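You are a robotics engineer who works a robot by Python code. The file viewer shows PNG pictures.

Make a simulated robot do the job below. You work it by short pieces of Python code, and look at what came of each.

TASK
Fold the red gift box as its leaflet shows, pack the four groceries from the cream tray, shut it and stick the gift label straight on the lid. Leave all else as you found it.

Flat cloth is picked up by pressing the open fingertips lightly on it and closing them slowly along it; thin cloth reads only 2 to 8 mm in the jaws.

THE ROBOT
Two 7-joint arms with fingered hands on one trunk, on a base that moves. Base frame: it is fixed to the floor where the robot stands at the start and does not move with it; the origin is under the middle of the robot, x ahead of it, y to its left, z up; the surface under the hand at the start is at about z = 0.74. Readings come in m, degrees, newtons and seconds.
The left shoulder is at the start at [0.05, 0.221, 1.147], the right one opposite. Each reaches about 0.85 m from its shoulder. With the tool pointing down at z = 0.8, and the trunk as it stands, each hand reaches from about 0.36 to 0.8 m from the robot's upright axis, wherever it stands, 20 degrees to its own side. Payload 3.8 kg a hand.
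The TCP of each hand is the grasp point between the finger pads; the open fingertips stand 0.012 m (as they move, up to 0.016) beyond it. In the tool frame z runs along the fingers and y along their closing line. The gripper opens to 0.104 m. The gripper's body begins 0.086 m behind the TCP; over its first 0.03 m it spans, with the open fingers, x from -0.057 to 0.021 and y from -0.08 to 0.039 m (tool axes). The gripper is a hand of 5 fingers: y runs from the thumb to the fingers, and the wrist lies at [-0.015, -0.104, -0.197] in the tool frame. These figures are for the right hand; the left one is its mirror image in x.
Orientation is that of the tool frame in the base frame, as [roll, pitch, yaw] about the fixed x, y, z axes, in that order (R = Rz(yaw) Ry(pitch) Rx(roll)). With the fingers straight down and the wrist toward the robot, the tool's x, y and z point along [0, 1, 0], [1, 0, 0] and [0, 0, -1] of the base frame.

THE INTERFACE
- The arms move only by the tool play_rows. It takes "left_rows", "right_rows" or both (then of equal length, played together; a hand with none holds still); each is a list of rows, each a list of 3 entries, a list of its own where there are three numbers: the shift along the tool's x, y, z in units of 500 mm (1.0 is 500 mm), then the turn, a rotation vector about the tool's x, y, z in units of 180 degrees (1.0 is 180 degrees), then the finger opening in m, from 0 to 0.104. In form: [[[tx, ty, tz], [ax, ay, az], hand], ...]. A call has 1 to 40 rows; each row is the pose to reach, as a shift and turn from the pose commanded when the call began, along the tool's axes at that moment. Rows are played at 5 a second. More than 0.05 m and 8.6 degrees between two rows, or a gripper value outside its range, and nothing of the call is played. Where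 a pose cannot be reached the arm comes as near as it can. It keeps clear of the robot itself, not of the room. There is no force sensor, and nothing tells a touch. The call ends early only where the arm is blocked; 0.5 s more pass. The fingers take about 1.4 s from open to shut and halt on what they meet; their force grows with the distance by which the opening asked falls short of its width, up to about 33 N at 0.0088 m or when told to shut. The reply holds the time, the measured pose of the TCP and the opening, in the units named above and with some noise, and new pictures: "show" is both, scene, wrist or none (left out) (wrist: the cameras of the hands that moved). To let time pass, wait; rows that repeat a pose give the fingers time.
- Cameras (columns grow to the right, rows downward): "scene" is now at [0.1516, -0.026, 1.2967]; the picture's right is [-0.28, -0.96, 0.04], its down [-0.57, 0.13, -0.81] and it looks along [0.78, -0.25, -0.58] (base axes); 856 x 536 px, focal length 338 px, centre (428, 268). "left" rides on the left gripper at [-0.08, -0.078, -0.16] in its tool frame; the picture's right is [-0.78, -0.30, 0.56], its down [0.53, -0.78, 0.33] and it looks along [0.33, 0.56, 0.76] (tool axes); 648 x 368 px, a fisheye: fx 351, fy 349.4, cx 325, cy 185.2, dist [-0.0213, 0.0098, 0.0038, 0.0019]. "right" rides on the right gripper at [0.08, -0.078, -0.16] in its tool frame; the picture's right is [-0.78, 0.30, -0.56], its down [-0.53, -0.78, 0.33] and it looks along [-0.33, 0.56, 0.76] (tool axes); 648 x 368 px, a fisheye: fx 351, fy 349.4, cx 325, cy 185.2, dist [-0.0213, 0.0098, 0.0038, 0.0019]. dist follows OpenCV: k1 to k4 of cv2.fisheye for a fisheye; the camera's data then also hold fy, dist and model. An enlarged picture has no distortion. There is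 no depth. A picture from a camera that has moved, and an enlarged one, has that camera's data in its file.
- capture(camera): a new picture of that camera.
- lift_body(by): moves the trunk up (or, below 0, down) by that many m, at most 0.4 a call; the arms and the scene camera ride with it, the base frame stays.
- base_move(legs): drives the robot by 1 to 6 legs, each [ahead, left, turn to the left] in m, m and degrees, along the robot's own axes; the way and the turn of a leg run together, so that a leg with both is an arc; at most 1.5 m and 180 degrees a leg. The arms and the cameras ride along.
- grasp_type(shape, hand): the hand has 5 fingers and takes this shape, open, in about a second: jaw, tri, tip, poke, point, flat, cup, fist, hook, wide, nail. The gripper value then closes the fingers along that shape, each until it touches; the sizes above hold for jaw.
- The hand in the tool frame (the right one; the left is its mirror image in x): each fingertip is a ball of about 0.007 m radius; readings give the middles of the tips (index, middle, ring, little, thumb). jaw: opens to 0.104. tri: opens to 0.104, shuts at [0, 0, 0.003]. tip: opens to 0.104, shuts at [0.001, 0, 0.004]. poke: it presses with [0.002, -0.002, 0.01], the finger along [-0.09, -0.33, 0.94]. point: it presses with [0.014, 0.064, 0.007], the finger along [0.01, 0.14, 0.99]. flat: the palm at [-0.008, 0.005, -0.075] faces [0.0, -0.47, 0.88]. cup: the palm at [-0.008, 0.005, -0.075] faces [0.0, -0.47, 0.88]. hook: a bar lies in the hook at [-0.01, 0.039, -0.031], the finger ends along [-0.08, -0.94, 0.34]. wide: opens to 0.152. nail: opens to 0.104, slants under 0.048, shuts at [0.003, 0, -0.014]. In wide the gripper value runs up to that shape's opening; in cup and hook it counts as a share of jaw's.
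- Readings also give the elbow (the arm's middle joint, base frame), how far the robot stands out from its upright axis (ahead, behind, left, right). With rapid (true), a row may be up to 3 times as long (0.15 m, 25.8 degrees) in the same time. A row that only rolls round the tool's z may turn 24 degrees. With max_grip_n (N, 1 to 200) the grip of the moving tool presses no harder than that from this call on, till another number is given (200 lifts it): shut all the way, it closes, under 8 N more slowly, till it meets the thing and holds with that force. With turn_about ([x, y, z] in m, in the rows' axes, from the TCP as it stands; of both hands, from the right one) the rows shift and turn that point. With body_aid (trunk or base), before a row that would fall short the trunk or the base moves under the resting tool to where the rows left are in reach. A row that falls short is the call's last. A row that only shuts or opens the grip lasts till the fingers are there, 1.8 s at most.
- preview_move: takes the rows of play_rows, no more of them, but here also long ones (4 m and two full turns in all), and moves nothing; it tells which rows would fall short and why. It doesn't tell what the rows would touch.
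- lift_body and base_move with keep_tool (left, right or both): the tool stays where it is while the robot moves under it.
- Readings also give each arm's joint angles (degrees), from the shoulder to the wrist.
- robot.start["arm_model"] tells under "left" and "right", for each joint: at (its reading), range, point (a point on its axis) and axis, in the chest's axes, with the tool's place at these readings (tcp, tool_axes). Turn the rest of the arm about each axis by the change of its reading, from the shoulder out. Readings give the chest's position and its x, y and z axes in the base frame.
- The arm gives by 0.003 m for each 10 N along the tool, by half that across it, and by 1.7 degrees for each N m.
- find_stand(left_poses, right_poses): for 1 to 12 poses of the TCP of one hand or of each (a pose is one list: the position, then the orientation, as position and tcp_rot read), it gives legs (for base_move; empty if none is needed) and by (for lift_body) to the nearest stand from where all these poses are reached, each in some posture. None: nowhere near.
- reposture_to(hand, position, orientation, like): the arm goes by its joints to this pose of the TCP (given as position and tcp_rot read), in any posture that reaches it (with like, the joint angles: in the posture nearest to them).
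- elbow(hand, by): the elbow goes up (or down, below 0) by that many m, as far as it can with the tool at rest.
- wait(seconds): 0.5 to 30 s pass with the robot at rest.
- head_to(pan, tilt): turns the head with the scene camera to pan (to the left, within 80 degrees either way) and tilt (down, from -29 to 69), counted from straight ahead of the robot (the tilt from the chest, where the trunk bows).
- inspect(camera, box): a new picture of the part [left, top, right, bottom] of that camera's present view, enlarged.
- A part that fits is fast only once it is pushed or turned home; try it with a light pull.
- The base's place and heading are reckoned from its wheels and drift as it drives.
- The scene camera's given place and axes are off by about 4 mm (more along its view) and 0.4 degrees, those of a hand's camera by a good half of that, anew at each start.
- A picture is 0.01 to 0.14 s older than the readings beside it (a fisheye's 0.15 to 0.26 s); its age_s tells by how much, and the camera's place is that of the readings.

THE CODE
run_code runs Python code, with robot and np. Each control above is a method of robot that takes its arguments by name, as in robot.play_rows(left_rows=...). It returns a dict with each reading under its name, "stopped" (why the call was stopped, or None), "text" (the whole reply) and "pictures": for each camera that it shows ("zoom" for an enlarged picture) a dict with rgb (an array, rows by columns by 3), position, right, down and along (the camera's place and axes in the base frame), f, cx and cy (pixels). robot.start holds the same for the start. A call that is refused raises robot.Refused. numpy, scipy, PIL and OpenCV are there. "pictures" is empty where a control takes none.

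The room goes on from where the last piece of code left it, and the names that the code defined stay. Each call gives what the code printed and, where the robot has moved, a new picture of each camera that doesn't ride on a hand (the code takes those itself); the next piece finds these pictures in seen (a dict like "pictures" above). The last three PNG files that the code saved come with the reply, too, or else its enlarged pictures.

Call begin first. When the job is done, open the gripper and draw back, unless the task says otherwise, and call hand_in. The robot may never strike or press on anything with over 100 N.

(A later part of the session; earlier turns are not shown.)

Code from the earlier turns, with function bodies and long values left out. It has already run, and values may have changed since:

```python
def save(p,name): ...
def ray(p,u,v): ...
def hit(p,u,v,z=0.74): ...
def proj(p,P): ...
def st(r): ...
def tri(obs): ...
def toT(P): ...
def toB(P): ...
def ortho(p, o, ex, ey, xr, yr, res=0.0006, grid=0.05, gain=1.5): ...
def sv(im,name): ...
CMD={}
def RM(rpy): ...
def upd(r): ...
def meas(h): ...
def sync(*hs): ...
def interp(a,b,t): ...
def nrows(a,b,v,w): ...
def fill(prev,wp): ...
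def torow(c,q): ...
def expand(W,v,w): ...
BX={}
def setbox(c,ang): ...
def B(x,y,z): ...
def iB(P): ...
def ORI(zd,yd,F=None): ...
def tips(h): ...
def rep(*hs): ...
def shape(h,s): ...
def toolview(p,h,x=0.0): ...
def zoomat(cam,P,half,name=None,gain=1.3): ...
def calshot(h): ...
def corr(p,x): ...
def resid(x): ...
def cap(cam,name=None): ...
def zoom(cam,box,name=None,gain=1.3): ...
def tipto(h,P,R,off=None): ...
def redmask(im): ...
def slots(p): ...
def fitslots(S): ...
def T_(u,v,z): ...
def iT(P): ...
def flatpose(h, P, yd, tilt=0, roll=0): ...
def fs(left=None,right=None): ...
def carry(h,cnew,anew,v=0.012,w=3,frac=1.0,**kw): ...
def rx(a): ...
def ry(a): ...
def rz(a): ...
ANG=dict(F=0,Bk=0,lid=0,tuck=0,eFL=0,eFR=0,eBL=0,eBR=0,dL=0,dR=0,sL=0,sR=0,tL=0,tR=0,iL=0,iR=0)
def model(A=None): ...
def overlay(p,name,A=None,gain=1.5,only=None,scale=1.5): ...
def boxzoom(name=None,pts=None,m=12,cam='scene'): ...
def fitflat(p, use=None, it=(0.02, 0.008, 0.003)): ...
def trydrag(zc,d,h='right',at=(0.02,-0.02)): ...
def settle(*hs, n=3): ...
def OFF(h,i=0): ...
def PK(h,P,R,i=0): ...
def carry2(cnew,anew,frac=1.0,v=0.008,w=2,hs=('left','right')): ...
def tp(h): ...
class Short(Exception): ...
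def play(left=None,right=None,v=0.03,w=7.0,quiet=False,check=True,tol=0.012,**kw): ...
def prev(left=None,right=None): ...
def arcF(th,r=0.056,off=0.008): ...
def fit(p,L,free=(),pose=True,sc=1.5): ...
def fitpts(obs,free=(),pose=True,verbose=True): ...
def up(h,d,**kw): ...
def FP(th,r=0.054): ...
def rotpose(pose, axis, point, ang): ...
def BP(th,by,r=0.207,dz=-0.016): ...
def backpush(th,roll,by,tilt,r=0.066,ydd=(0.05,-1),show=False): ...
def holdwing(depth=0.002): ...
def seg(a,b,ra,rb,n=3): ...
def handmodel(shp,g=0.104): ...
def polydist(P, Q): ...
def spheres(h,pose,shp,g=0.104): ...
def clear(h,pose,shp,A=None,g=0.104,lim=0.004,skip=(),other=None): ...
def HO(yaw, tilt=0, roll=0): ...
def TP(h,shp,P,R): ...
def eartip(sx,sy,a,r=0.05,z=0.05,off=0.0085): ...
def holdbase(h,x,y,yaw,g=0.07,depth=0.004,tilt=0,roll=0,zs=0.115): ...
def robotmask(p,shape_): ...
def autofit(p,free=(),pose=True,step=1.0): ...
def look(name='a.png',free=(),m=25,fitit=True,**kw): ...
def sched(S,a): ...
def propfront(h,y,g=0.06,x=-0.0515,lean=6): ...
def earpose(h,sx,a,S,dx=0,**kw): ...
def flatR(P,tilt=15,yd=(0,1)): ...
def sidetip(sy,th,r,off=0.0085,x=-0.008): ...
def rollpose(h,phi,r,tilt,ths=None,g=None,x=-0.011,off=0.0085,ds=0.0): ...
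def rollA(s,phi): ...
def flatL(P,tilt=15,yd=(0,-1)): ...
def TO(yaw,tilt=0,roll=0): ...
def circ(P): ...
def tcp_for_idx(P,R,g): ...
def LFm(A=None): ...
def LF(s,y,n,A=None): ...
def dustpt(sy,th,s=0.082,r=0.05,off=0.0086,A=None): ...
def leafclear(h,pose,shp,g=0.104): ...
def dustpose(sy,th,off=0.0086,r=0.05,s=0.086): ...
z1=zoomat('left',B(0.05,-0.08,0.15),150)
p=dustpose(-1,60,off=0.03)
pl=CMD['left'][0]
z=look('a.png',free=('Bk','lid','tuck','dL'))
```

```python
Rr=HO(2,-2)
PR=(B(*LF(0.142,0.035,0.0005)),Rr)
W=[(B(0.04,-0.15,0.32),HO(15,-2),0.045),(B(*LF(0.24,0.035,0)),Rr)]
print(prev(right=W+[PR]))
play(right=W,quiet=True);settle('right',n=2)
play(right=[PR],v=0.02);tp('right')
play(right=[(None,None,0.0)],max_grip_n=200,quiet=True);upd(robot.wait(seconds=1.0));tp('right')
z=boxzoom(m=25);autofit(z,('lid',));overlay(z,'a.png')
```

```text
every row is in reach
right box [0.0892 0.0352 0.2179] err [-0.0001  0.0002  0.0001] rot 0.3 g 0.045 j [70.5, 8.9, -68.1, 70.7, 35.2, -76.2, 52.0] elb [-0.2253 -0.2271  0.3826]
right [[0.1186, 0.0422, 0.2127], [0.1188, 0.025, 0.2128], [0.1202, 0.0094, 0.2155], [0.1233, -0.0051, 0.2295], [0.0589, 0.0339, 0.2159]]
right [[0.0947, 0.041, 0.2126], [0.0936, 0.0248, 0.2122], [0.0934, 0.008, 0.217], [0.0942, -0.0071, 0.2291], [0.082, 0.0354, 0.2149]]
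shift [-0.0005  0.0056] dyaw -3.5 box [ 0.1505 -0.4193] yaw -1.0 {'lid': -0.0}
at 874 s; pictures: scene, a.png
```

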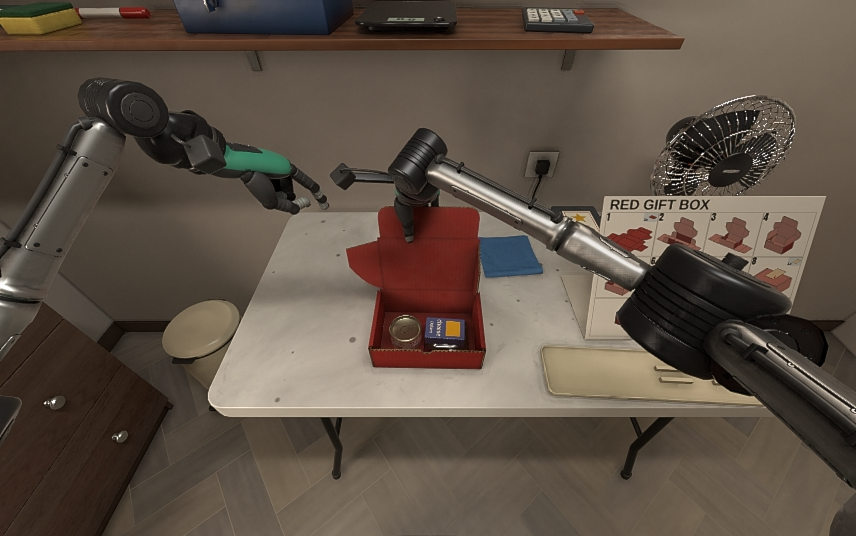

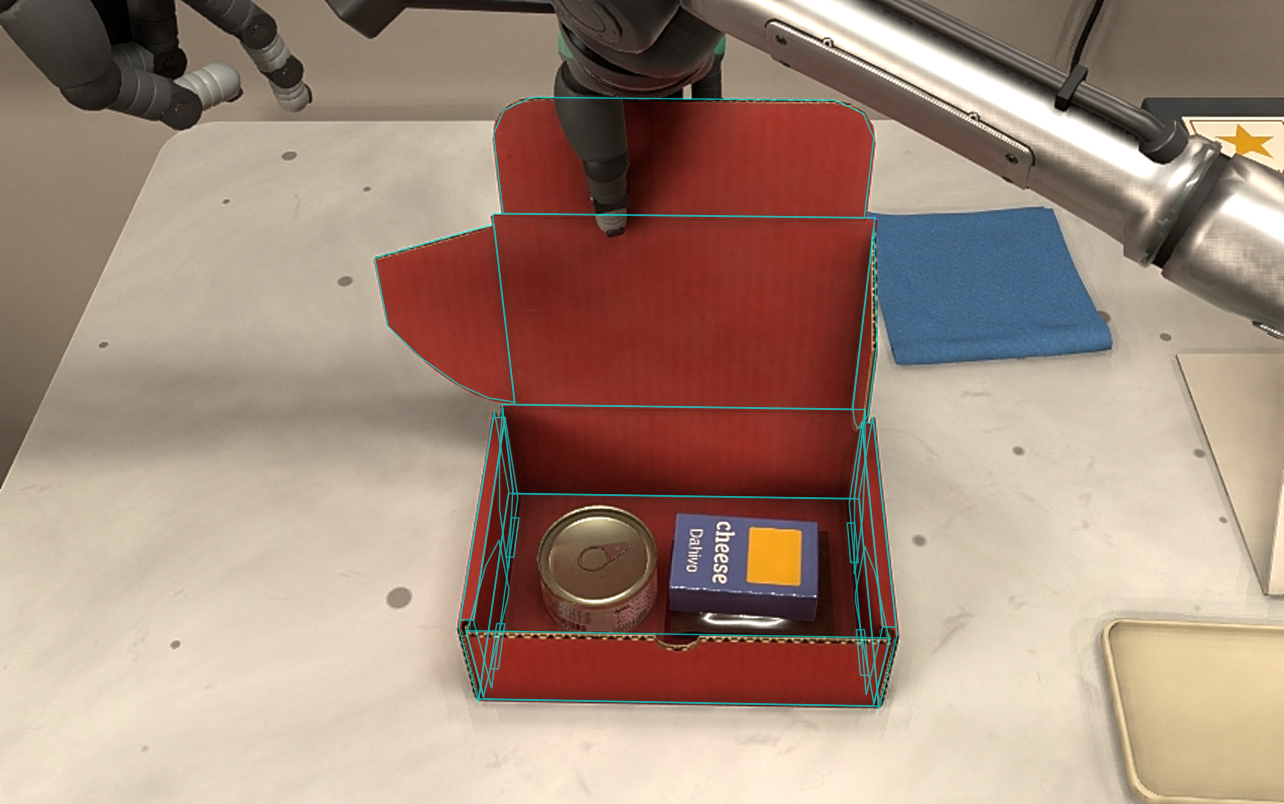

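```python
p0=dustpose(1,0,off=0.022)
W=[(p0[0]+[0,0,0.10],p0[1]),p0]
print(prev(left=W+[dustpose(1,th) for th in range(0,131,10)]))
for th in(0,45,90,120): print(th,clear('left',dustpose(1,th),'point',A={'dL':th},lim=0.006,other=('right',PR,'jaw',0.003)))
play(left=W,v=0.025);settle('left',n=2);tp('left')
play(left=[dustpose(1,th) for th in range(0,56,5)],v=0.006,w=3,tol=0.02)
ANG['dL']=44
z=boxzoom(m=25);autofit(z,('lid',));overlay(z,'a.png');tp('left')
```

```text
every row is in reach
0 ['idx-dL -0']
45 ['idx-dL 1']
90 ['idx-dL 1']
120 ['idx-dL 1']
left box [0.0915 0.2108 0.1581] err [ 0.0013  0.0007 -0.0017] rot 0.4 g 0.096 j [74.1, 13.5, -30.7, 13.6, 70.8, -83.8, -68.8] elb [-0.2121  0.2671  0.4171]
left [[0.1082, 0.1502, 0.1588], [0.1114, 0.2264, 0.2118], [0.1244, 0.2369, 0.2128], [0.1361, 0.2429, 0.2142], [0.0977, 0.1796, 0.1875]]
left box [0.0269 0.1953 0.1624] err [-0.0018  0.0007 -0.0005] rot 0.3 g 0.096 j [41.8, 32.7, -25.6, 76.3, 73.6, -79.3, -42.9] elb [-0.3183  0.3602  0.3068]
shift [-0.0026 -0.0027] dyaw 1.5 box [ 0.1478 -0.4219] yaw 0.5 {'lid': -1.1}
left [[0.0535, 0.137, 0.1655], [0.0456, 0.2129, 0.2183], [0.0578, 0.224, 0.2211], [0.0688, 0.2305, 0.2242], [0.0376, 0.1657, 0.1924]]
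at 880 s; pictures: scene, a.png
```

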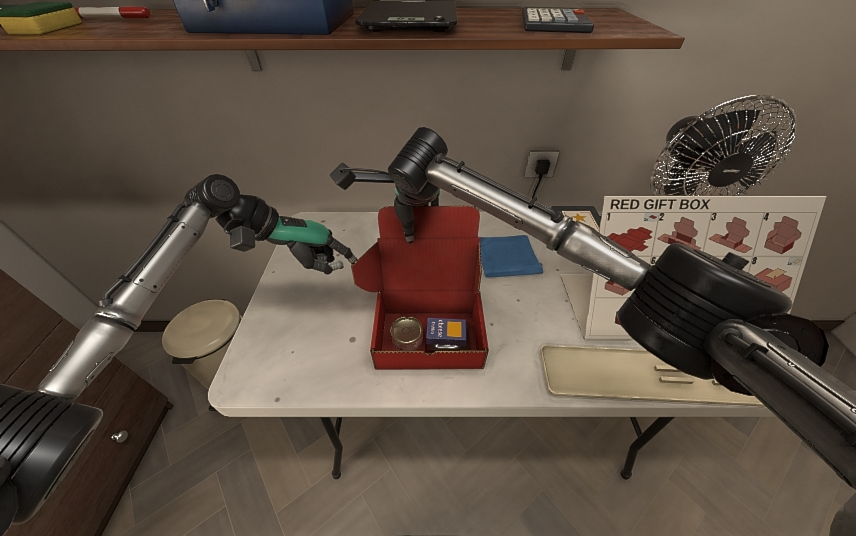

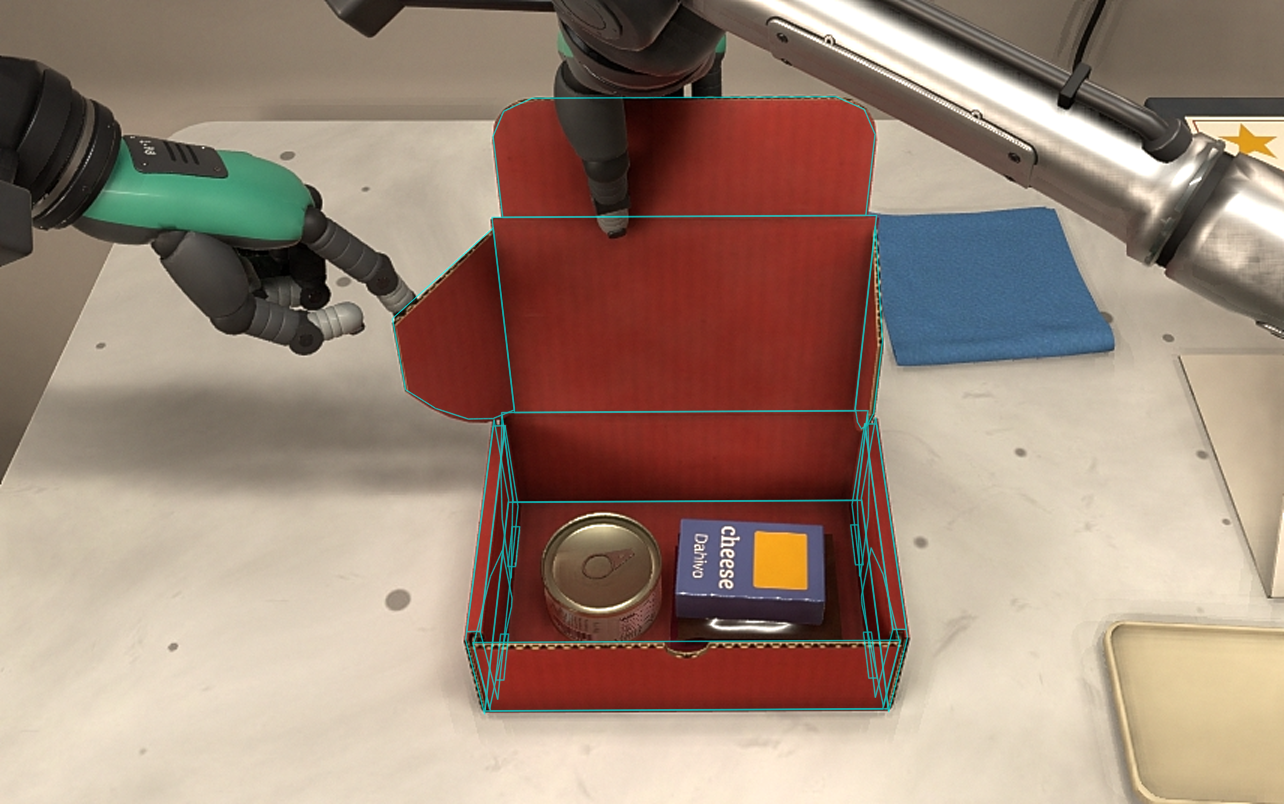

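```python
play(left=[dustpose(1,th) for th in range(55,122,6)],v=0.006,w=3,tol=0.02)
upd(robot.wait(seconds=3))
play(left=[dustpose(1,th) for th in range(120,59,-10)],v=0.01,w=4,tol=0.02,quiet=True)
upd(robot.wait(seconds=3))
ANG['dL']=87
z=boxzoom(m=25);autofit(z,('lid',));overlay(z,'a.png')
z1=zoomat('right',B(0.05,0.08,0.15),150);overlay(z1,'b.png',gain=1.2,scale=1.2)
```

```text
left box [0.0025 0.1307 0.1557] err [-0.0009 -0.0004  0.0001] rot 0.5 g 0.0001 j [20.8, 34.3, -23.1, 105.9, 50.2, -58.5, -13.6] elb [-0.3862  0.3795  0.2597]
shift [0.0028 0.0014] dyaw -1.0 box [ 0.1506 -0.4205] yaw -0.6 {'lid': -3.8}
at 894 s; pictures: scene, a.png, b.png
```

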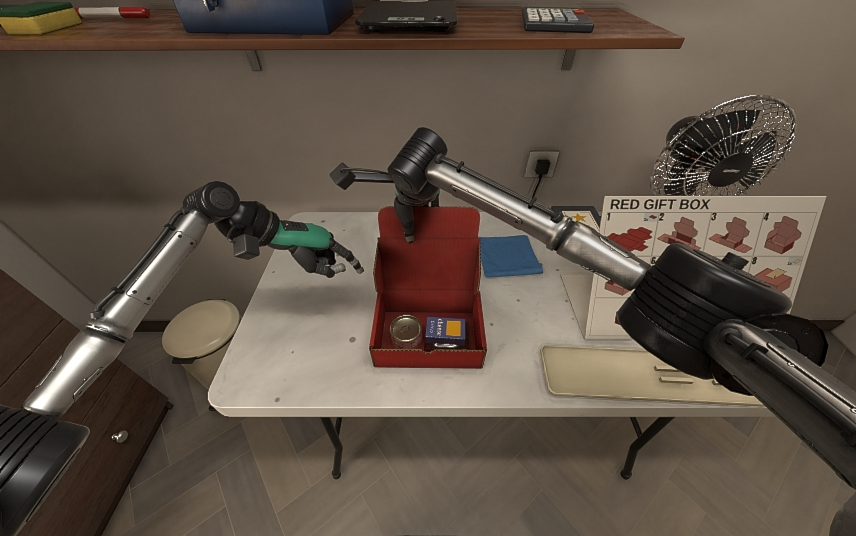

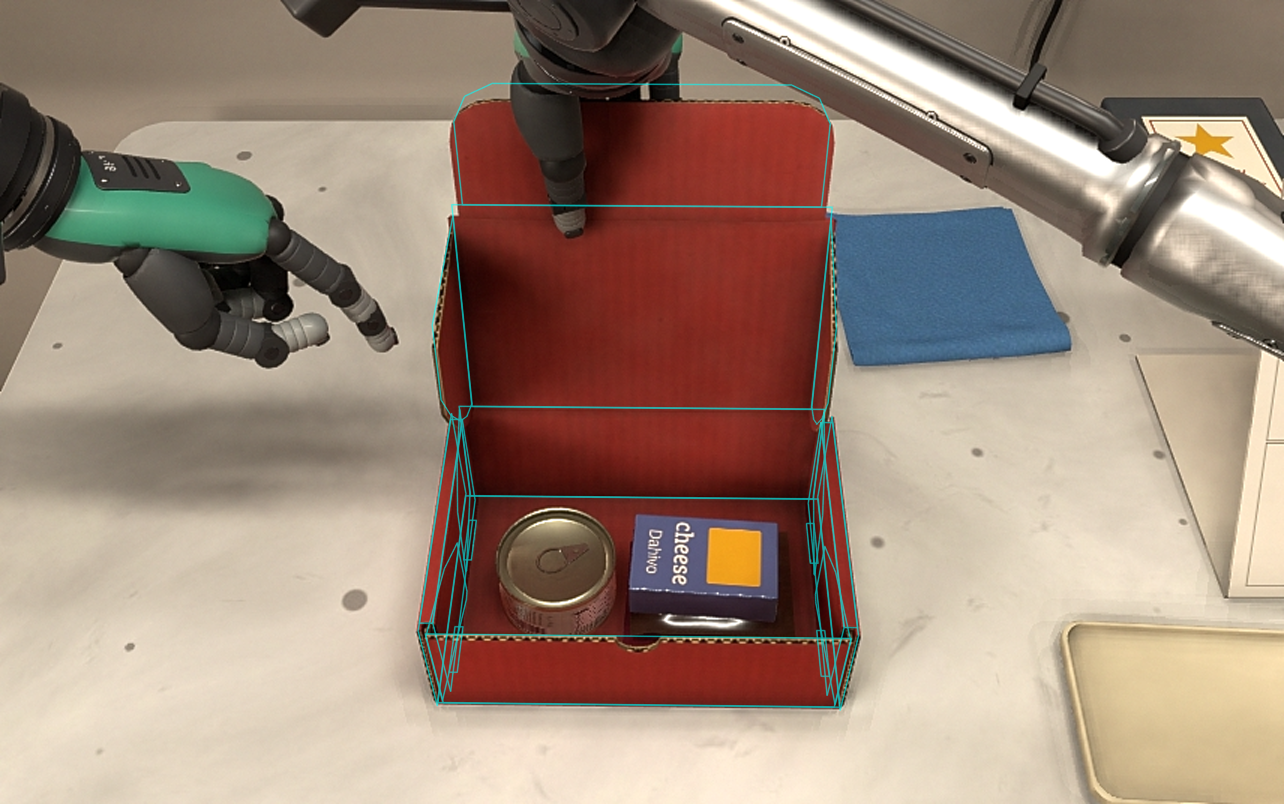

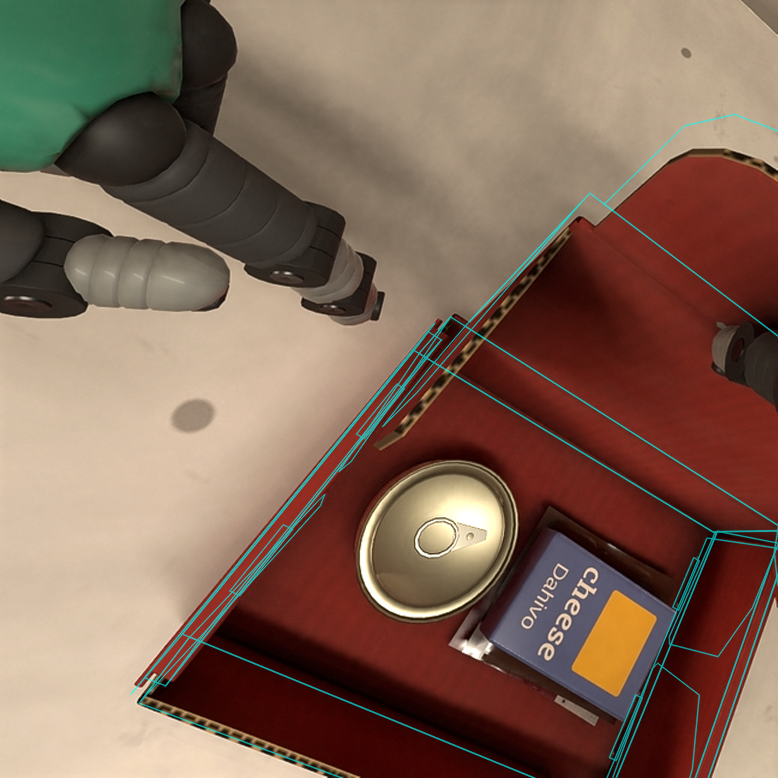

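```python
p=dustpose(1,60,off=0.03);play(left=[p,(p[0]+BX['R']@[-0.10,0.02,0.06],HO(-30,20))],v=0.025,quiet=True)
play(right=[(None,None,0.045)],quiet=True);upd(robot.wait(seconds=0.8));tp('right')
pr_=CMD['right'][0]
play(right=[(pr_+BX['R']@[0.006,0,0.10],None),(B(0.04,-0.22,0.32),HO(50))],v=0.025,quiet=True)
shape('right','point')
ANG.update(lid=0,tuck=2,dL=88,dR=92)
z=look('a.png',free=('lid','tuck'))
def tuckpt(th,y=0,r=0.055,off=0.0086,A=None):
    t=np.radians(th);return LF(0.1345+r*np.cos(t)+off*np.sin(t),y,r*np.sin(t)-off*np.cos(t),A)
def minclear(h,pose,shp,A,skip=(),g=0.104):
    Sp=spheres(h,pose,shp,g);P=np.array([s[1] for s in Sp]);Rr=np.array([s[2] for s in Sp]);best=(1,'')
    for n_,Q in model(A).items():
        if n_.startswith('slot'): continue
        d=polydist(P,Q)-Rr-0.0012
        for s,dd in zip(Sp,d):
            if (s[0],n_) in skip: continue
            if dd<best[0]: best=(round(float(dd),4),s[0]+'-'+n_)
    return best
res=[]
for s in(0.104,0.11):
  for yaw in(0,-15,-30,-45):
    for tilt in(55,62,70,80,90):
      for roll in(0,30,60,90,-30,-60,-90):
        R=HO(yaw,tilt)@rz(roll)
        ps=TP('left','point',LF(s,0.005,0.0086),R)
        c=minclear('left',ps,'point',{'tuck':102},skip=[('idx','lid')])
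        res.append((c,s,yaw,tilt,roll,iB(ps[0]+R@[0.015,-0.104,-0.197]).round(3)))
res.sort(key=lambda a:-a[0][0])
for r_ in res[:25]: print(r_)
```

```text
right [[0.1182, 0.0441, 0.2127], [0.1208, 0.0278, 0.2132], [0.1219, 0.011, 0.2165], [0.1253, -0.005, 0.2283], [0.0594, 0.0338, 0.2162]]
shift [0.0004 0.0001] dyaw -0.2 box [ 0.1511 -0.4204] yaw -0.8 {'lid': 0.1, 'tuck': 6.9}
((0.0087, 'thumb-tuck'), 0.104, -15, 90, -90, array([-0.155, -0.105,  0.152]))
((0.0085, 'flange-F'), 0.104, -30, 80, -60, array([-0.171, -0.001,  0.108]))
((0.0082, 'thumb-tuck'), 0.104, -30, 90, -90, array([-0.176, -0.041,  0.152]))
((0.0082, 'idx-tuck'), 0.11, -45, 80, -60, array([-0.163,  0.064,  0.114]))
((0.0081, 'thumb-tuck'), 0.104, 0, 90, -90, array([-0.119, -0.162,  0.152]))
((0.0077, 'thumb-tuck'), 0.104, -45, 90, -90, array([-0.179,  0.027,  0.152]))
((0.0075, 'idx-tuck'), 0.11, -30, 80, -60, array([-0.17 , -0.001,  0.114]))
((0.0073, 'idx-tuck'), 0.11, 0, 80, -60, array([-0.134, -0.125,  0.114]))
((0.0073, 'idx-tuck'), 0.11, -15, 80, -60, array([-0.16 , -0.065,  0.114]))
((0.0071, 'flange-F'), 0.104, -45, 80, -60, array([-0.164,  0.064,  0.108]))
((0.0051, 'flange-F'), 0.104, -15, 80, -60, array([-0.161, -0.065,  0.108]))
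((0.0039, 'flange-F'), 0.104, 0, 80, -60, array([-0.134, -0.125,  0.108]))
((0.0036, 'idx-tuck'), 0.104, -30, 70, -60, array([-0.179,  0.004,  0.146]))
((0.0034, 'idx-tuck'), 0.104, 0, 70, -60, array([-0.144, -0.125,  0.146]))
((0.0033, 'idx-tuck'), 0.104, -15, 70, -60, array([-0.17 , -0.063,  0.146]))
((0.0029, 'idx-tuck'), 0.104, -45, 70, -60, array([-0.171,  0.07 ,  0.146]))
((0.0027, 'thumb-tuck'), 0.11, -15, 90, -90, array([-0.155, -0.105,  0.158]))
((0.0025, 'thumb-tuck'), 0.104, -30, 80, -90, array([-0.177, -0.04 ,  0.186]))
((0.0023, 'thumb-tuck'), 0.11, -30, 90, -90, array([-0.175, -0.041,  0.158]))
((0.0022, 'thumb-tuck'), 0.11, 0, 90, -90, array([-0.118, -0.162,  0.158]))
((0.002, 'thumb-tuck'), 0.104, -45, 80, -90, array([-0.18 ,  0.028,  0.186]))
((0.0018, 'idx-tuck'), 0.11, -30, 70, -30, array([-0.158,  0.074,  0.105]))
((0.0018, 'thumb-tuck'), 0.11, -45, 90, -90, array([-0.178,  0.027,  0.158]))
((0.0013, 'idx-tuck'), 0.11, 0, 70, -30, array([-0.161, -0.053,  0.105]))
((0.0013, 'idx-tuck'), 0.11, -15, 70, -30, array([-0.167,  0.011,  0.105]))
at 904 s; pictures: scene, a.png
```

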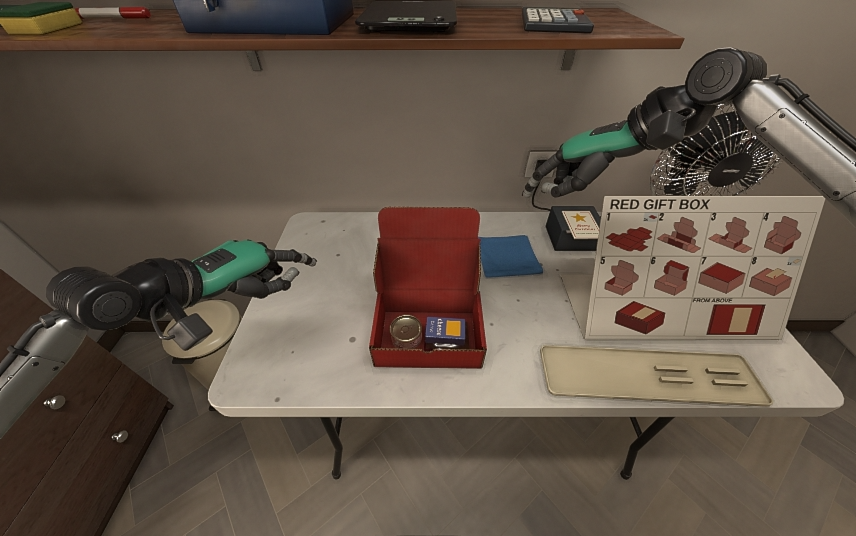

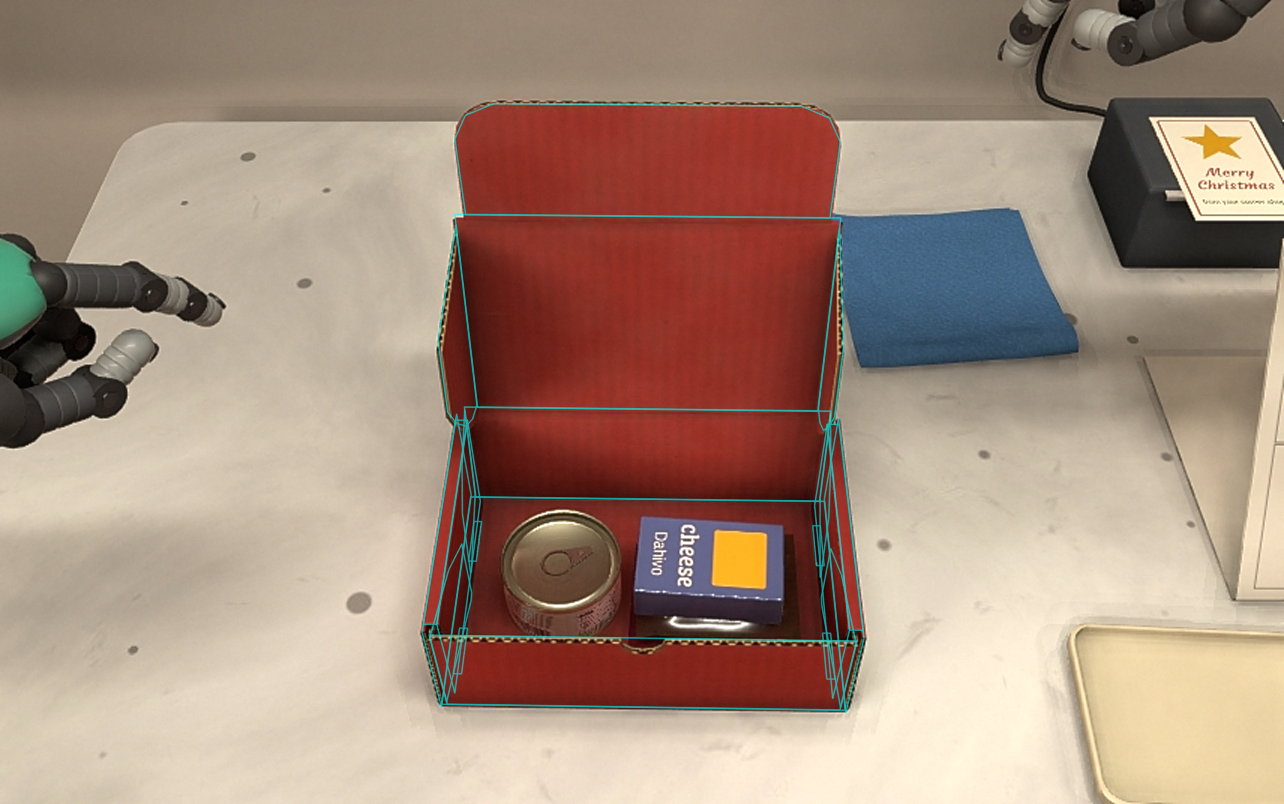

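```python
RA=HO(-35,80)@rz(-60)
def Apose(n=0.0086,s=0.113): return TP('left','point',LF(s,0.005,n),RA)
def Bpose(th,off=0.0086,r=0.055):
    K=[0,45,100]
    return TP('right','point',tuckpt(th,0.0,r,off),HO(np.interp(th,K,[62,62,62]),np.interp(th,K,[0,5,15]),np.interp(th,K,[18,12,5])))
print(minclear('left',Apose(),'point',{'tuck':95},skip=[('idx','lid')]))
for th in(7,30,60,80,95): print(th,clear('right',Bpose(th),'point',A={'tuck':th},lim=0.012,other=('left',Apose(),'point')),leafclear('right',Bpose(th),'point'))
pa=Apose(n=0.13)
WA=[(pa[0]+BX['R']@[0.0,0.12,0.04],RA),(pa[0]+[0,0,0.02],RA),Apose(n=0.03)]
print(prev(left=WA+[Apose()]))
p0=Bpose(7,off=0.022);WB=[(p0[0]+[0,0,0.05],p0[1]),p0]
print(prev(right=WB+[Bpose(th) for th in range(7,100,10)]))
for f in np.linspace(0,1,6):
    q=(pa[0]+[0,0,0.02])*(1-f)+Apose(n=0.03)[0]*f;print(minclear('left',(q,RA),'point',{}),end=' ')
print(iT(WA[0][0]+RA@[0.015,-0.104,-0.197]),iT(WA[1][0]+RA@[0.015,-0.104,-0.197]))
```

```text
(0.0112, 'idx-tuck')
7 ['idx-tuck -0', 'mid-tuck 4', 'thumb-tuck 4'] 0.189
30 ['idx-tuck -1', 'mid-tuck 8', 'thumb-tuck 8'] 0.194
60 ['idx-tuck -1'] 0.192
80 ['idx-tuck -1'] 0.188
95 ['idx-tuck -1', 'idx-OTHER 11'] 0.183
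every row is in reach
every row is in reach
(0.0746, 'lit-F') (0.0628, 'lit-F') (0.0557, 'lit-F') (0.0503, 'palm-F') (0.0373, 'palm-F') (0.0211, 'idx-lid') [-0.1374 -0.2756  0.1691] [-0.139  -0.3956  0.1491]
at 904 s; pictures: scene
```

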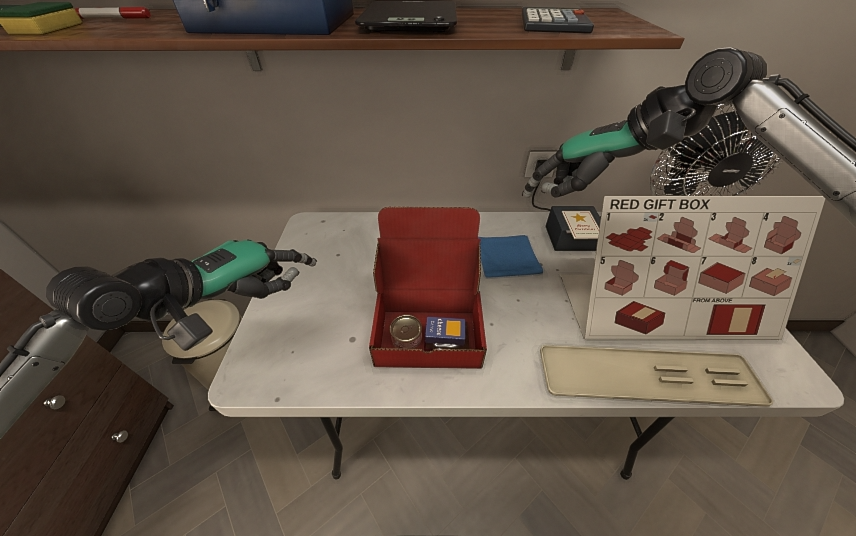

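```python
def Bpose(th,off=0.0086,r=0.055):
    K=[0,45,100]
    return TP('right','point',tuckpt(th,0.0,r,off),HO(np.interp(th,K,[76,70,62]),np.interp(th,K,[0,5,15]),np.interp(th,K,[18,12,5])))
print(clear('right',Bpose(7),'point',lim=0.012))
play(left=WA,v=0.025,w=6);settle('left',n=2)
play(left=[Apose(n=0.0095)],v=0.006);tp('left');print(LF(0.113,0.005,0.0086))
p0=Bpose(7,off=0.022);WB=[(p0[0]+[0,0,0.055],p0[1]),p0]
play(right=WB,v=0.025);settle('right',n=2);tp('right')
z=boxzoom(m=25);overlay(z,'b.png')
play(right=[Bpose(th) for th in range(7,60,5)],v=0.006,w=3,tol=0.02);tp('right');tp('left')
ANG['tuck']=48
z=boxzoom(m=25);overlay(z,'a.png')
```

```text
['idx-tuck -0', 'thumb-tuck 5']
left box [ 0.0249 -0.027   0.1525] err [0.0003 0.0023 0.0036] rot 0.2 g 0.0001 j [4.0, -1.4, -31.9, 80.3, 57.0, 33.0, 1.7] elb [-0.4607  0.1898  0.1998]
left box [ 0.0436 -0.0305  0.1445] err [-0.0014 -0.0012 -0.0023] rot 0.3 g 0.0001 j [8.7, -1.3, -33.7, 74.7, 58.9, 35.0, 3.0] elb [-0.4437  0.1885  0.2028]
left [[0.0774, 0.0039, 0.1874], [-0.0051, 0.0028, 0.1428], [-0.0085, 0.0112, 0.1287], [-0.0103, 0.02, 0.1191], [0.0356, -0.0042, 0.1783]]
[0.0798 0.005  0.1896]
Traceback (most recent call last):
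  File "code148", line 8, in <module>
    play(right=WB,v=0.025);settle('right',n=2);tp('right')
    ~~~~^^^^^^^^^^^^^^^^^^
  File "code35", line 10, in play
    if not t.startswith('every row'): raise Short('preview (chunk %d of %d rows): '%(i//40,N)+t.split('\nleft fingertips')[0].split('\nright fingertips')[0])
                                      ^^^^^^^^^^^^^^^^^^^^^^^^^^^^^^^^^^^^^^^^^^^^^^^^^^^^^^^^^^^^^^^^^^^^^^^^^^^^^^^^^^^^^^^^^^^^^^^^^^^^^^^^^^^^^^^^^^^^^^^
Short: preview (chunk 0 of 10 rows): right hand would fall short: row 7, 8, 9, 10 (row 7: the arm is stretched; short by 0.014 m and 2.0 degrees; the last pose is in reach with the trunk moved by -0.05 m; with body_aid the robot looks for a place from which the rows are in reach)
at 912 s; pictures: scene
```

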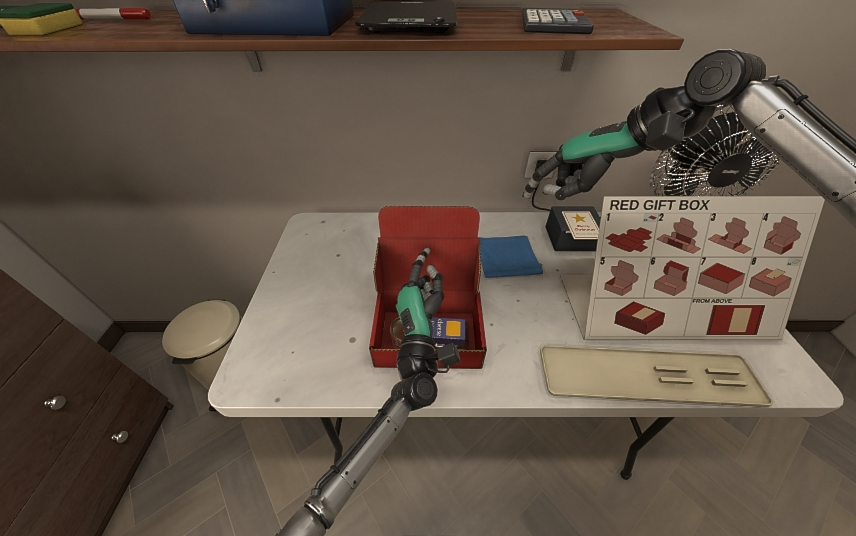

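```python
r=upd(robot.lift_body(by=-0.04,keep_tool='both'));print(r['stopped']);settle('left','right',n=2);rep()
for o in[(62,0,18),(62,-8,15),(70,-5,12),(76,0,12),(50,-12,12),(70,0,15)]:
    ps=TP('right','point',tuckpt(7,0,0.055),HO(*o));p0=TP('right','point',tuckpt(7,0,0.055,0.022),HO(*o))
    print(o,clear('right',ps,'point',lim=0.012),prev(right=[(p0[0]+[0,0,0.05],p0[1]),p0])[:60])
```

```text
None
left box [ 0.0443 -0.0303  0.1446] err [ 0.     -0.     -0.0001] rot 0.3 g 0.096 j [5.7, -3.1, -30.2, 85.6, 62.8, 28.7, -7.1] elb [-0.4555  0.1824  0.1602]
right box [ 0.0411 -0.22    0.3189] err [ 0.      0.     -0.0001] rot 0.5 g 0.0961 j [70.4, 51.6, -44.4, 92.4, 85.1, -79.7, -17.2] elb [-0.2837 -0.4429  0.3858]
(62, 0, 18) ['idx-tuck -1', 'mid-tuck 4', 'thumb-tuck 4'] every row is in reach
(62, -8, 15) ['idx-tuck -1', 'thumb-tuck 9'] every row is in reach
(70, -5, 12) ['idx-tuck -0', 'thumb-tuck 7'] every row is in reach
(76, 0, 12) ['idx-tuck -0', 'thumb-tuck 5'] every row is in reach
(50, -12, 12) ['idx-tuck -1', 'thumb-tuck 11'] every row is in reach
(70, 0, 15) ['idx-tuck -0', 'mid-tuck 12', 'thumb-tuck 5'] every row is in reach
at 914 s; pictures: scene
```

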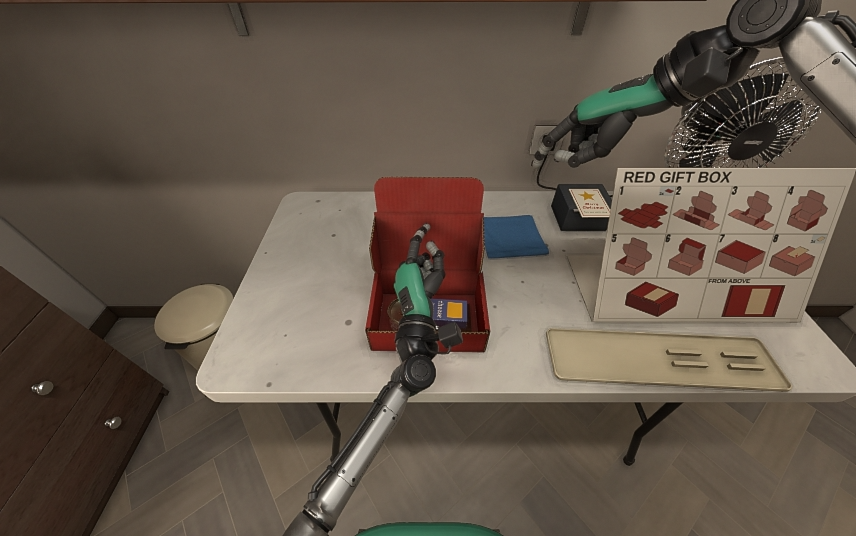

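```python
def Bpose(th,off=0.0086,r=0.055):
    K=[0,45,100]
    return TP('right','point',tuckpt(th,0.0,r,off),HO(np.interp(th,K,[63,63,62]),np.interp(th,K,[-7,0,15]),np.interp(th,K,[13,10,5])))
p0=Bpose(7,off=0.022);WB=[(p0[0]+[0,0,0.045],p0[1]),p0]
print(iT(WB[0][0]+WB[0][1]@[-0.015,-0.104,-0.197]))
play(left=[Apose(n=0.0086,s=0.114)],v=0.004,quiet=True);tp('left')
play(right=WB,v=0.025);settle('right',n=2);tp('right')
z=boxzoom(m=25);overlay(z,'b.png')
play(right=[Bpose(th) for th in range(7,60,5)],v=0.006,w=3,tol=0.02);tp('right');tp('left')
ANG['tuck']=48
z=boxzoom(m=25);overlay(z,'a.png')
```

```text
[ 0.2568 -0.5851  0.5133]
left [[0.079, 0.005, 0.1918], [-0.0032, 0.0044, 0.1476], [-0.0066, 0.0128, 0.1335], [-0.0083, 0.0217, 0.1239], [0.0375, -0.0027, 0.183]]
right box [ 0.0965 -0.0614  0.2687] err [ 0.0015  0.0009 -0.0008] rot 0.3 g 0.0961 j [81.7, 15.4, -52.1, 49.9, 83.3, -85.6, -29.3] elb [-0.1909 -0.2797  0.397 ]
right [[0.1137, 0.0007, 0.265], [0.1157, -0.0731, 0.3247], [0.129, -0.0832, 0.3257], [0.1399, -0.0874, 0.3275], [0.1018, -0.0259, 0.296]]
right box [ 0.0353 -0.0632  0.2471] err [-0.0013 -0.001   0.0011] rot 0.8 g 0.0002 j [65.9, 32.6, -49.0, 84.8, 84.1, -74.1, -19.7] elb [-0.2412 -0.364   0.3381]
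right [[0.0525, -0.001, 0.2537], [0.047, -0.0819, 0.3029], [0.06, -0.0923, 0.3043], [0.0707, -0.0969, 0.307], [0.0371, -0.0314, 0.2786]]
left [[0.0756, 0.003, 0.1875], [-0.0053, 0.0031, 0.1462], [-0.0087, 0.0115, 0.1321], [-0.0105, 0.0204, 0.1225], [0.0353, -0.0038, 0.1817]]
at 921 s; pictures: scene, b.png, a.png
```

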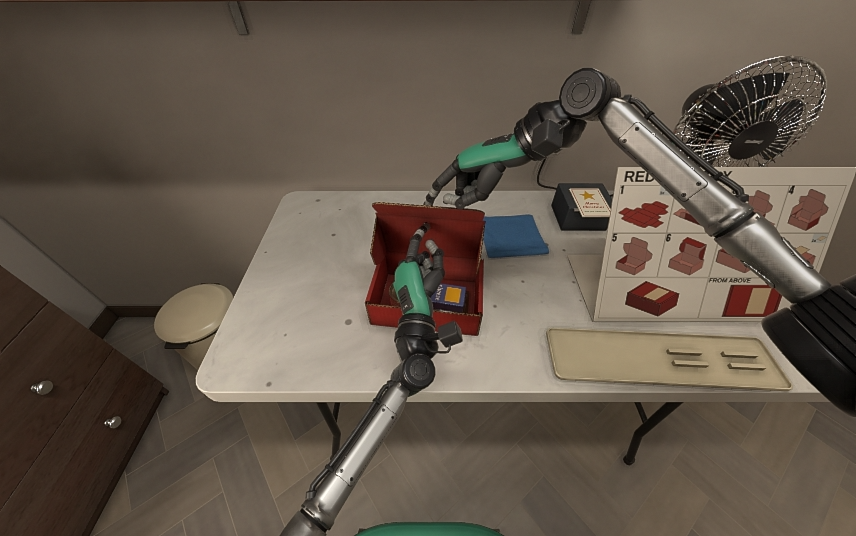

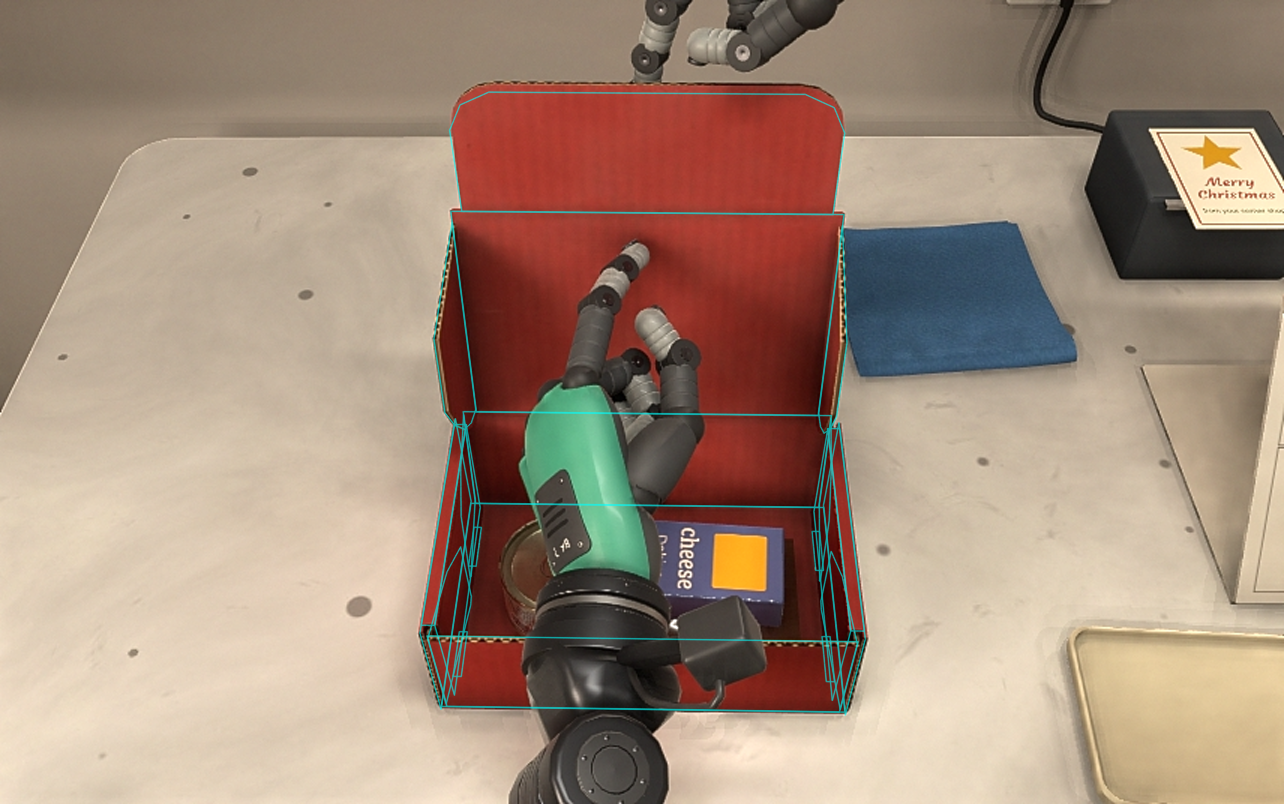

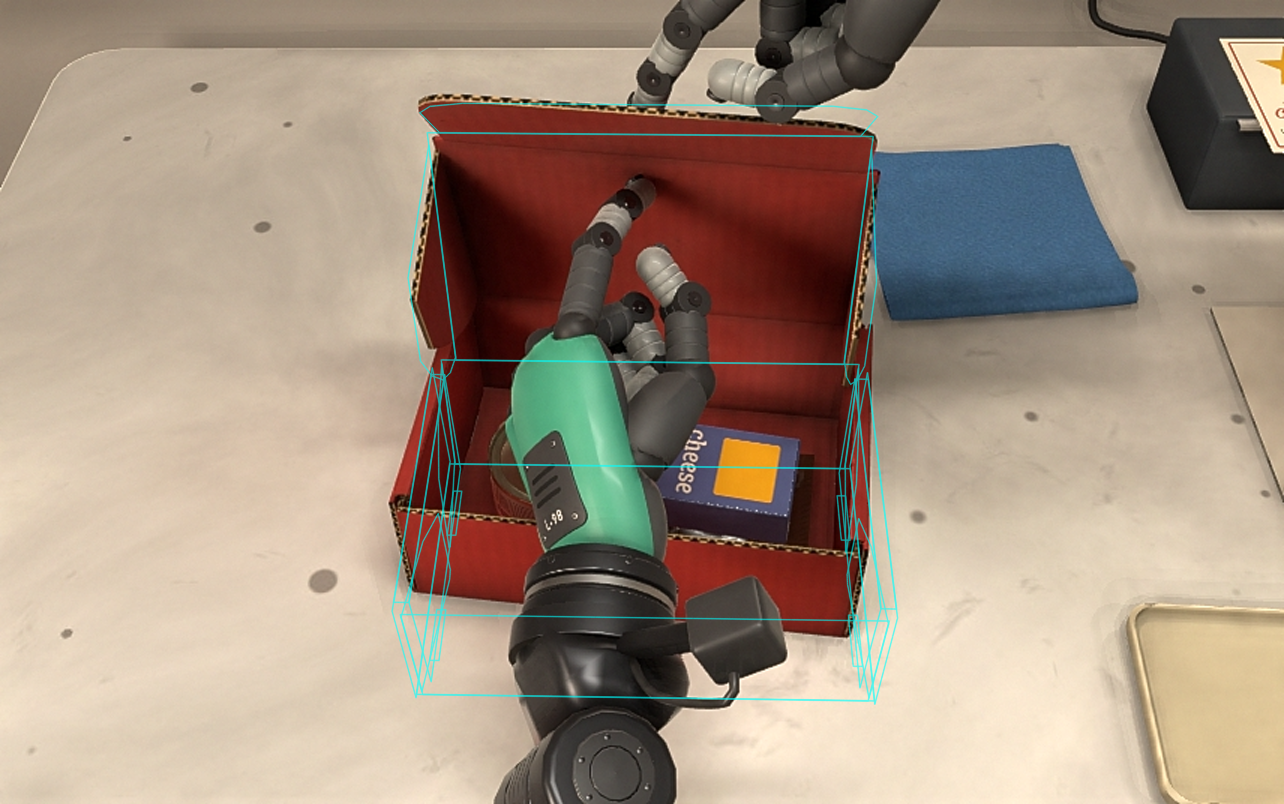

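```python
ANG.update(lid=25,tuck=30)
fit(z,[(413,591,'base',3),(848,636,'base',0),(434,138,'lid',2),(879,171,'lid',1),(412,300,'dL',5),(429,347,'dL',4),(447,97,'tuck',4),(838,126,'tuck',3)],free=('lid','tuck','dL'))
overlay(z,'a.png');tp('left');tp('right')
print(clear('left',meas('left'),'point',lim=0.02))
z1=zoomat('right',B(0.0,0,0.15),170);overlay(z1,'b.png',gain=1.2,scale=1.2)
z2=zoomat('left',B(0.04,0,0.12),170);overlay(z2,'c.png',gain=1.4,scale=1.2)
```

```text
box [ 0.1963 -0.4188] yaw -6.6 {'lid': 22.9, 'tuck': 19.9, 'dL': 86.7} res [ 0.7  1.2 -0.1  0.4 -0.1  1.  -0.6  0.7 -0.6 -0.3  0.8 -0.7  7.7  1.1 -7.4 -0.9]
left [[0.0301, 0.0038, 0.1875], [-0.0504, -0.0042, 0.1462], [-0.0546, 0.0038, 0.1321], [-0.0572, 0.0125, 0.1225], [-0.0092, -0.007, 0.1817]]
right [[0.0076, -0.0024, 0.2537], [0.0103, -0.0835, 0.3029], [0.0243, -0.0925, 0.3043], [0.0353, -0.096, 0.307], [-0.0047, -0.0343, 0.2786]]
['idx-lid 1', 'idx-tuck 7']
at 921 s; pictures: a.png, b.png, c.png
```

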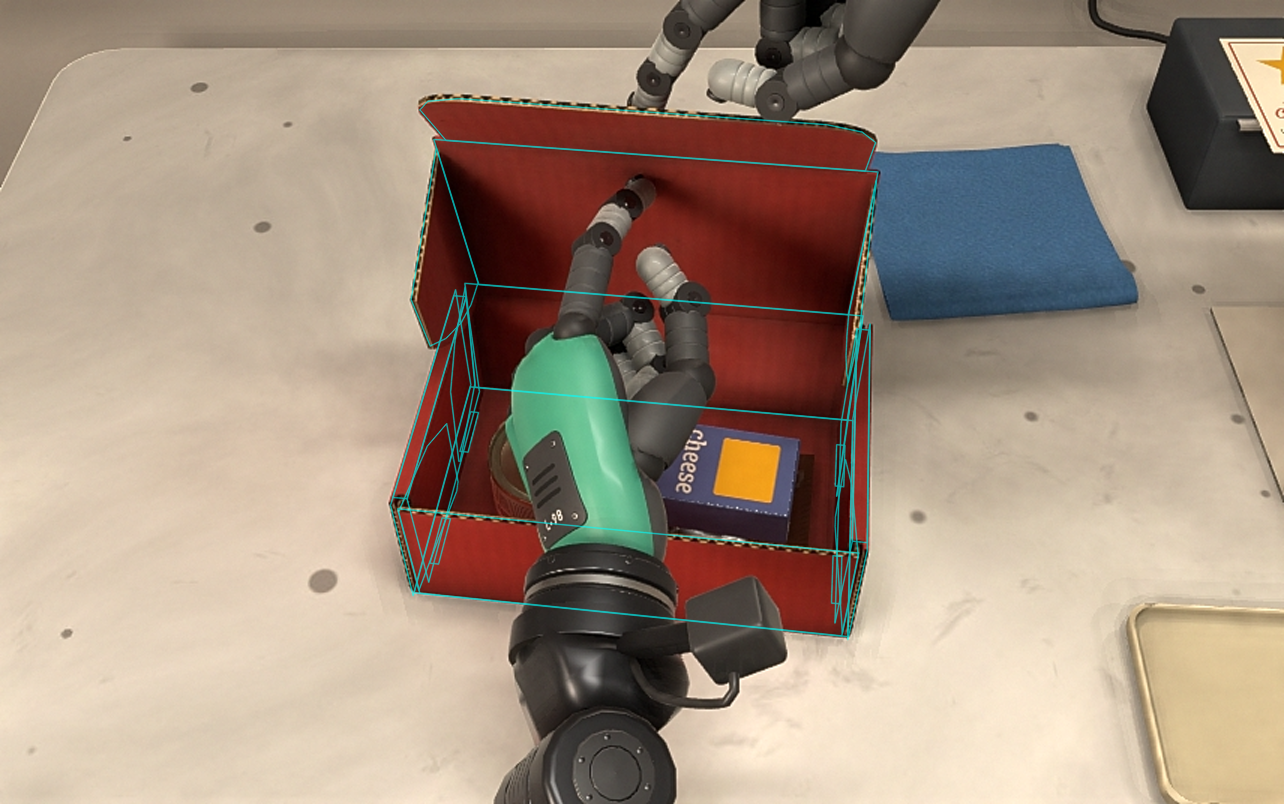

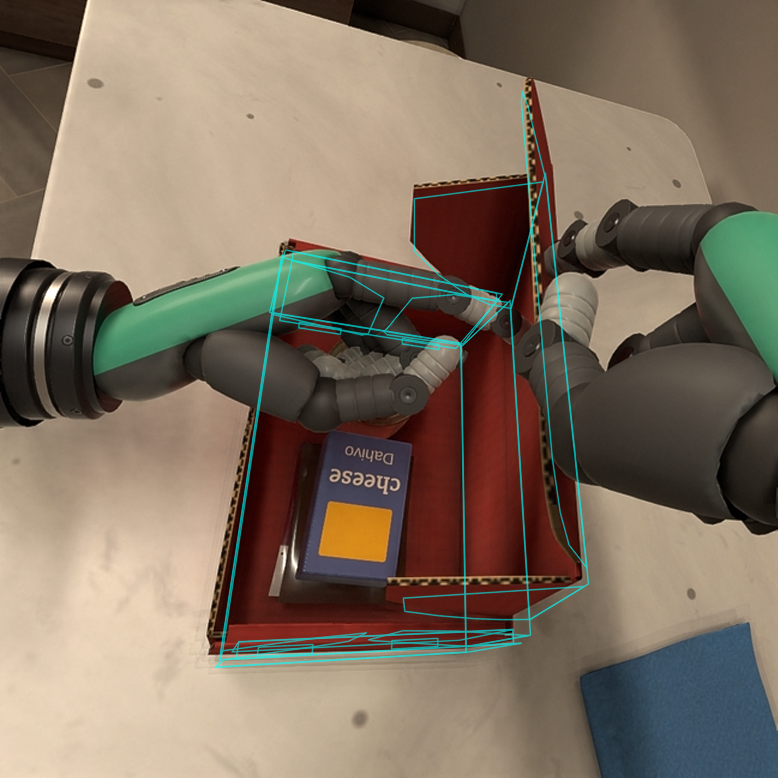

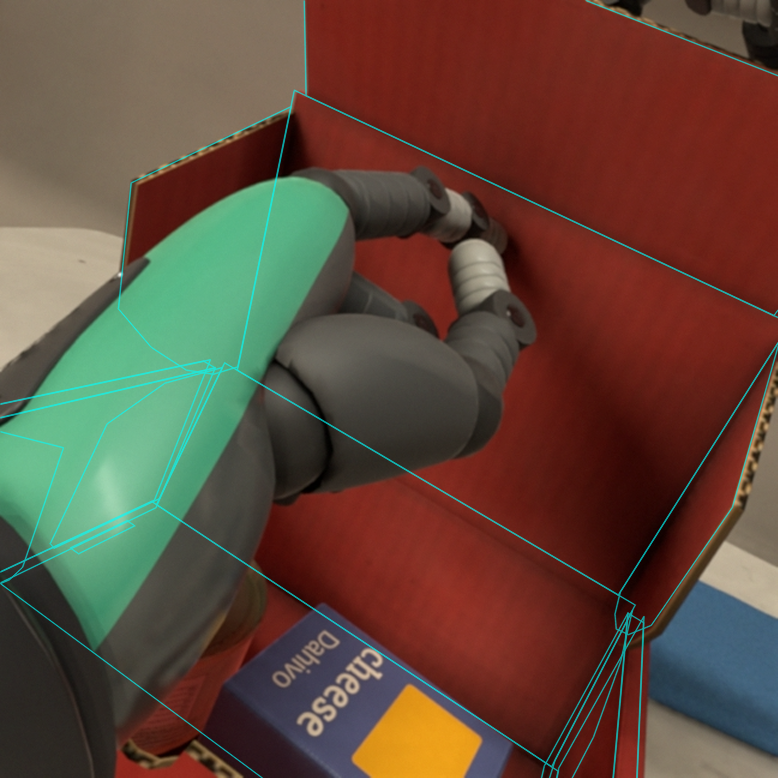

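```python
pr_,Rr_,_=CMD['right'];pl,Rl_,_=CMD['left']
play(right=[(pr_+BX['R']@[0.025,0,0.02],None),(pr_+BX['R']@[0.04,0,0.06],None)],v=0.008,quiet=True)
play(left=[(pl+BX['R']@[-0.10,0,0.01],None)],v=0.02,quiet=True)
play(right=[(B(-0.03,-0.2,0.32),HO(45))],left=[(pl+BX['R']@[-0.11,0.22,0.04],None)],v=0.03,quiet=True)
shape('right','jaw')
ANG.update(lid=14,tuck=12)
z=look('a.png',free=('lid','tuck'))
```

```text
shift [ 0.0013 -0.    ] dyaw -0.2 box [ 0.1976 -0.419 ] yaw -6.8 {'lid': 6.0, 'tuck': 13.8}
at 929 s; pictures: scene, a.png
```

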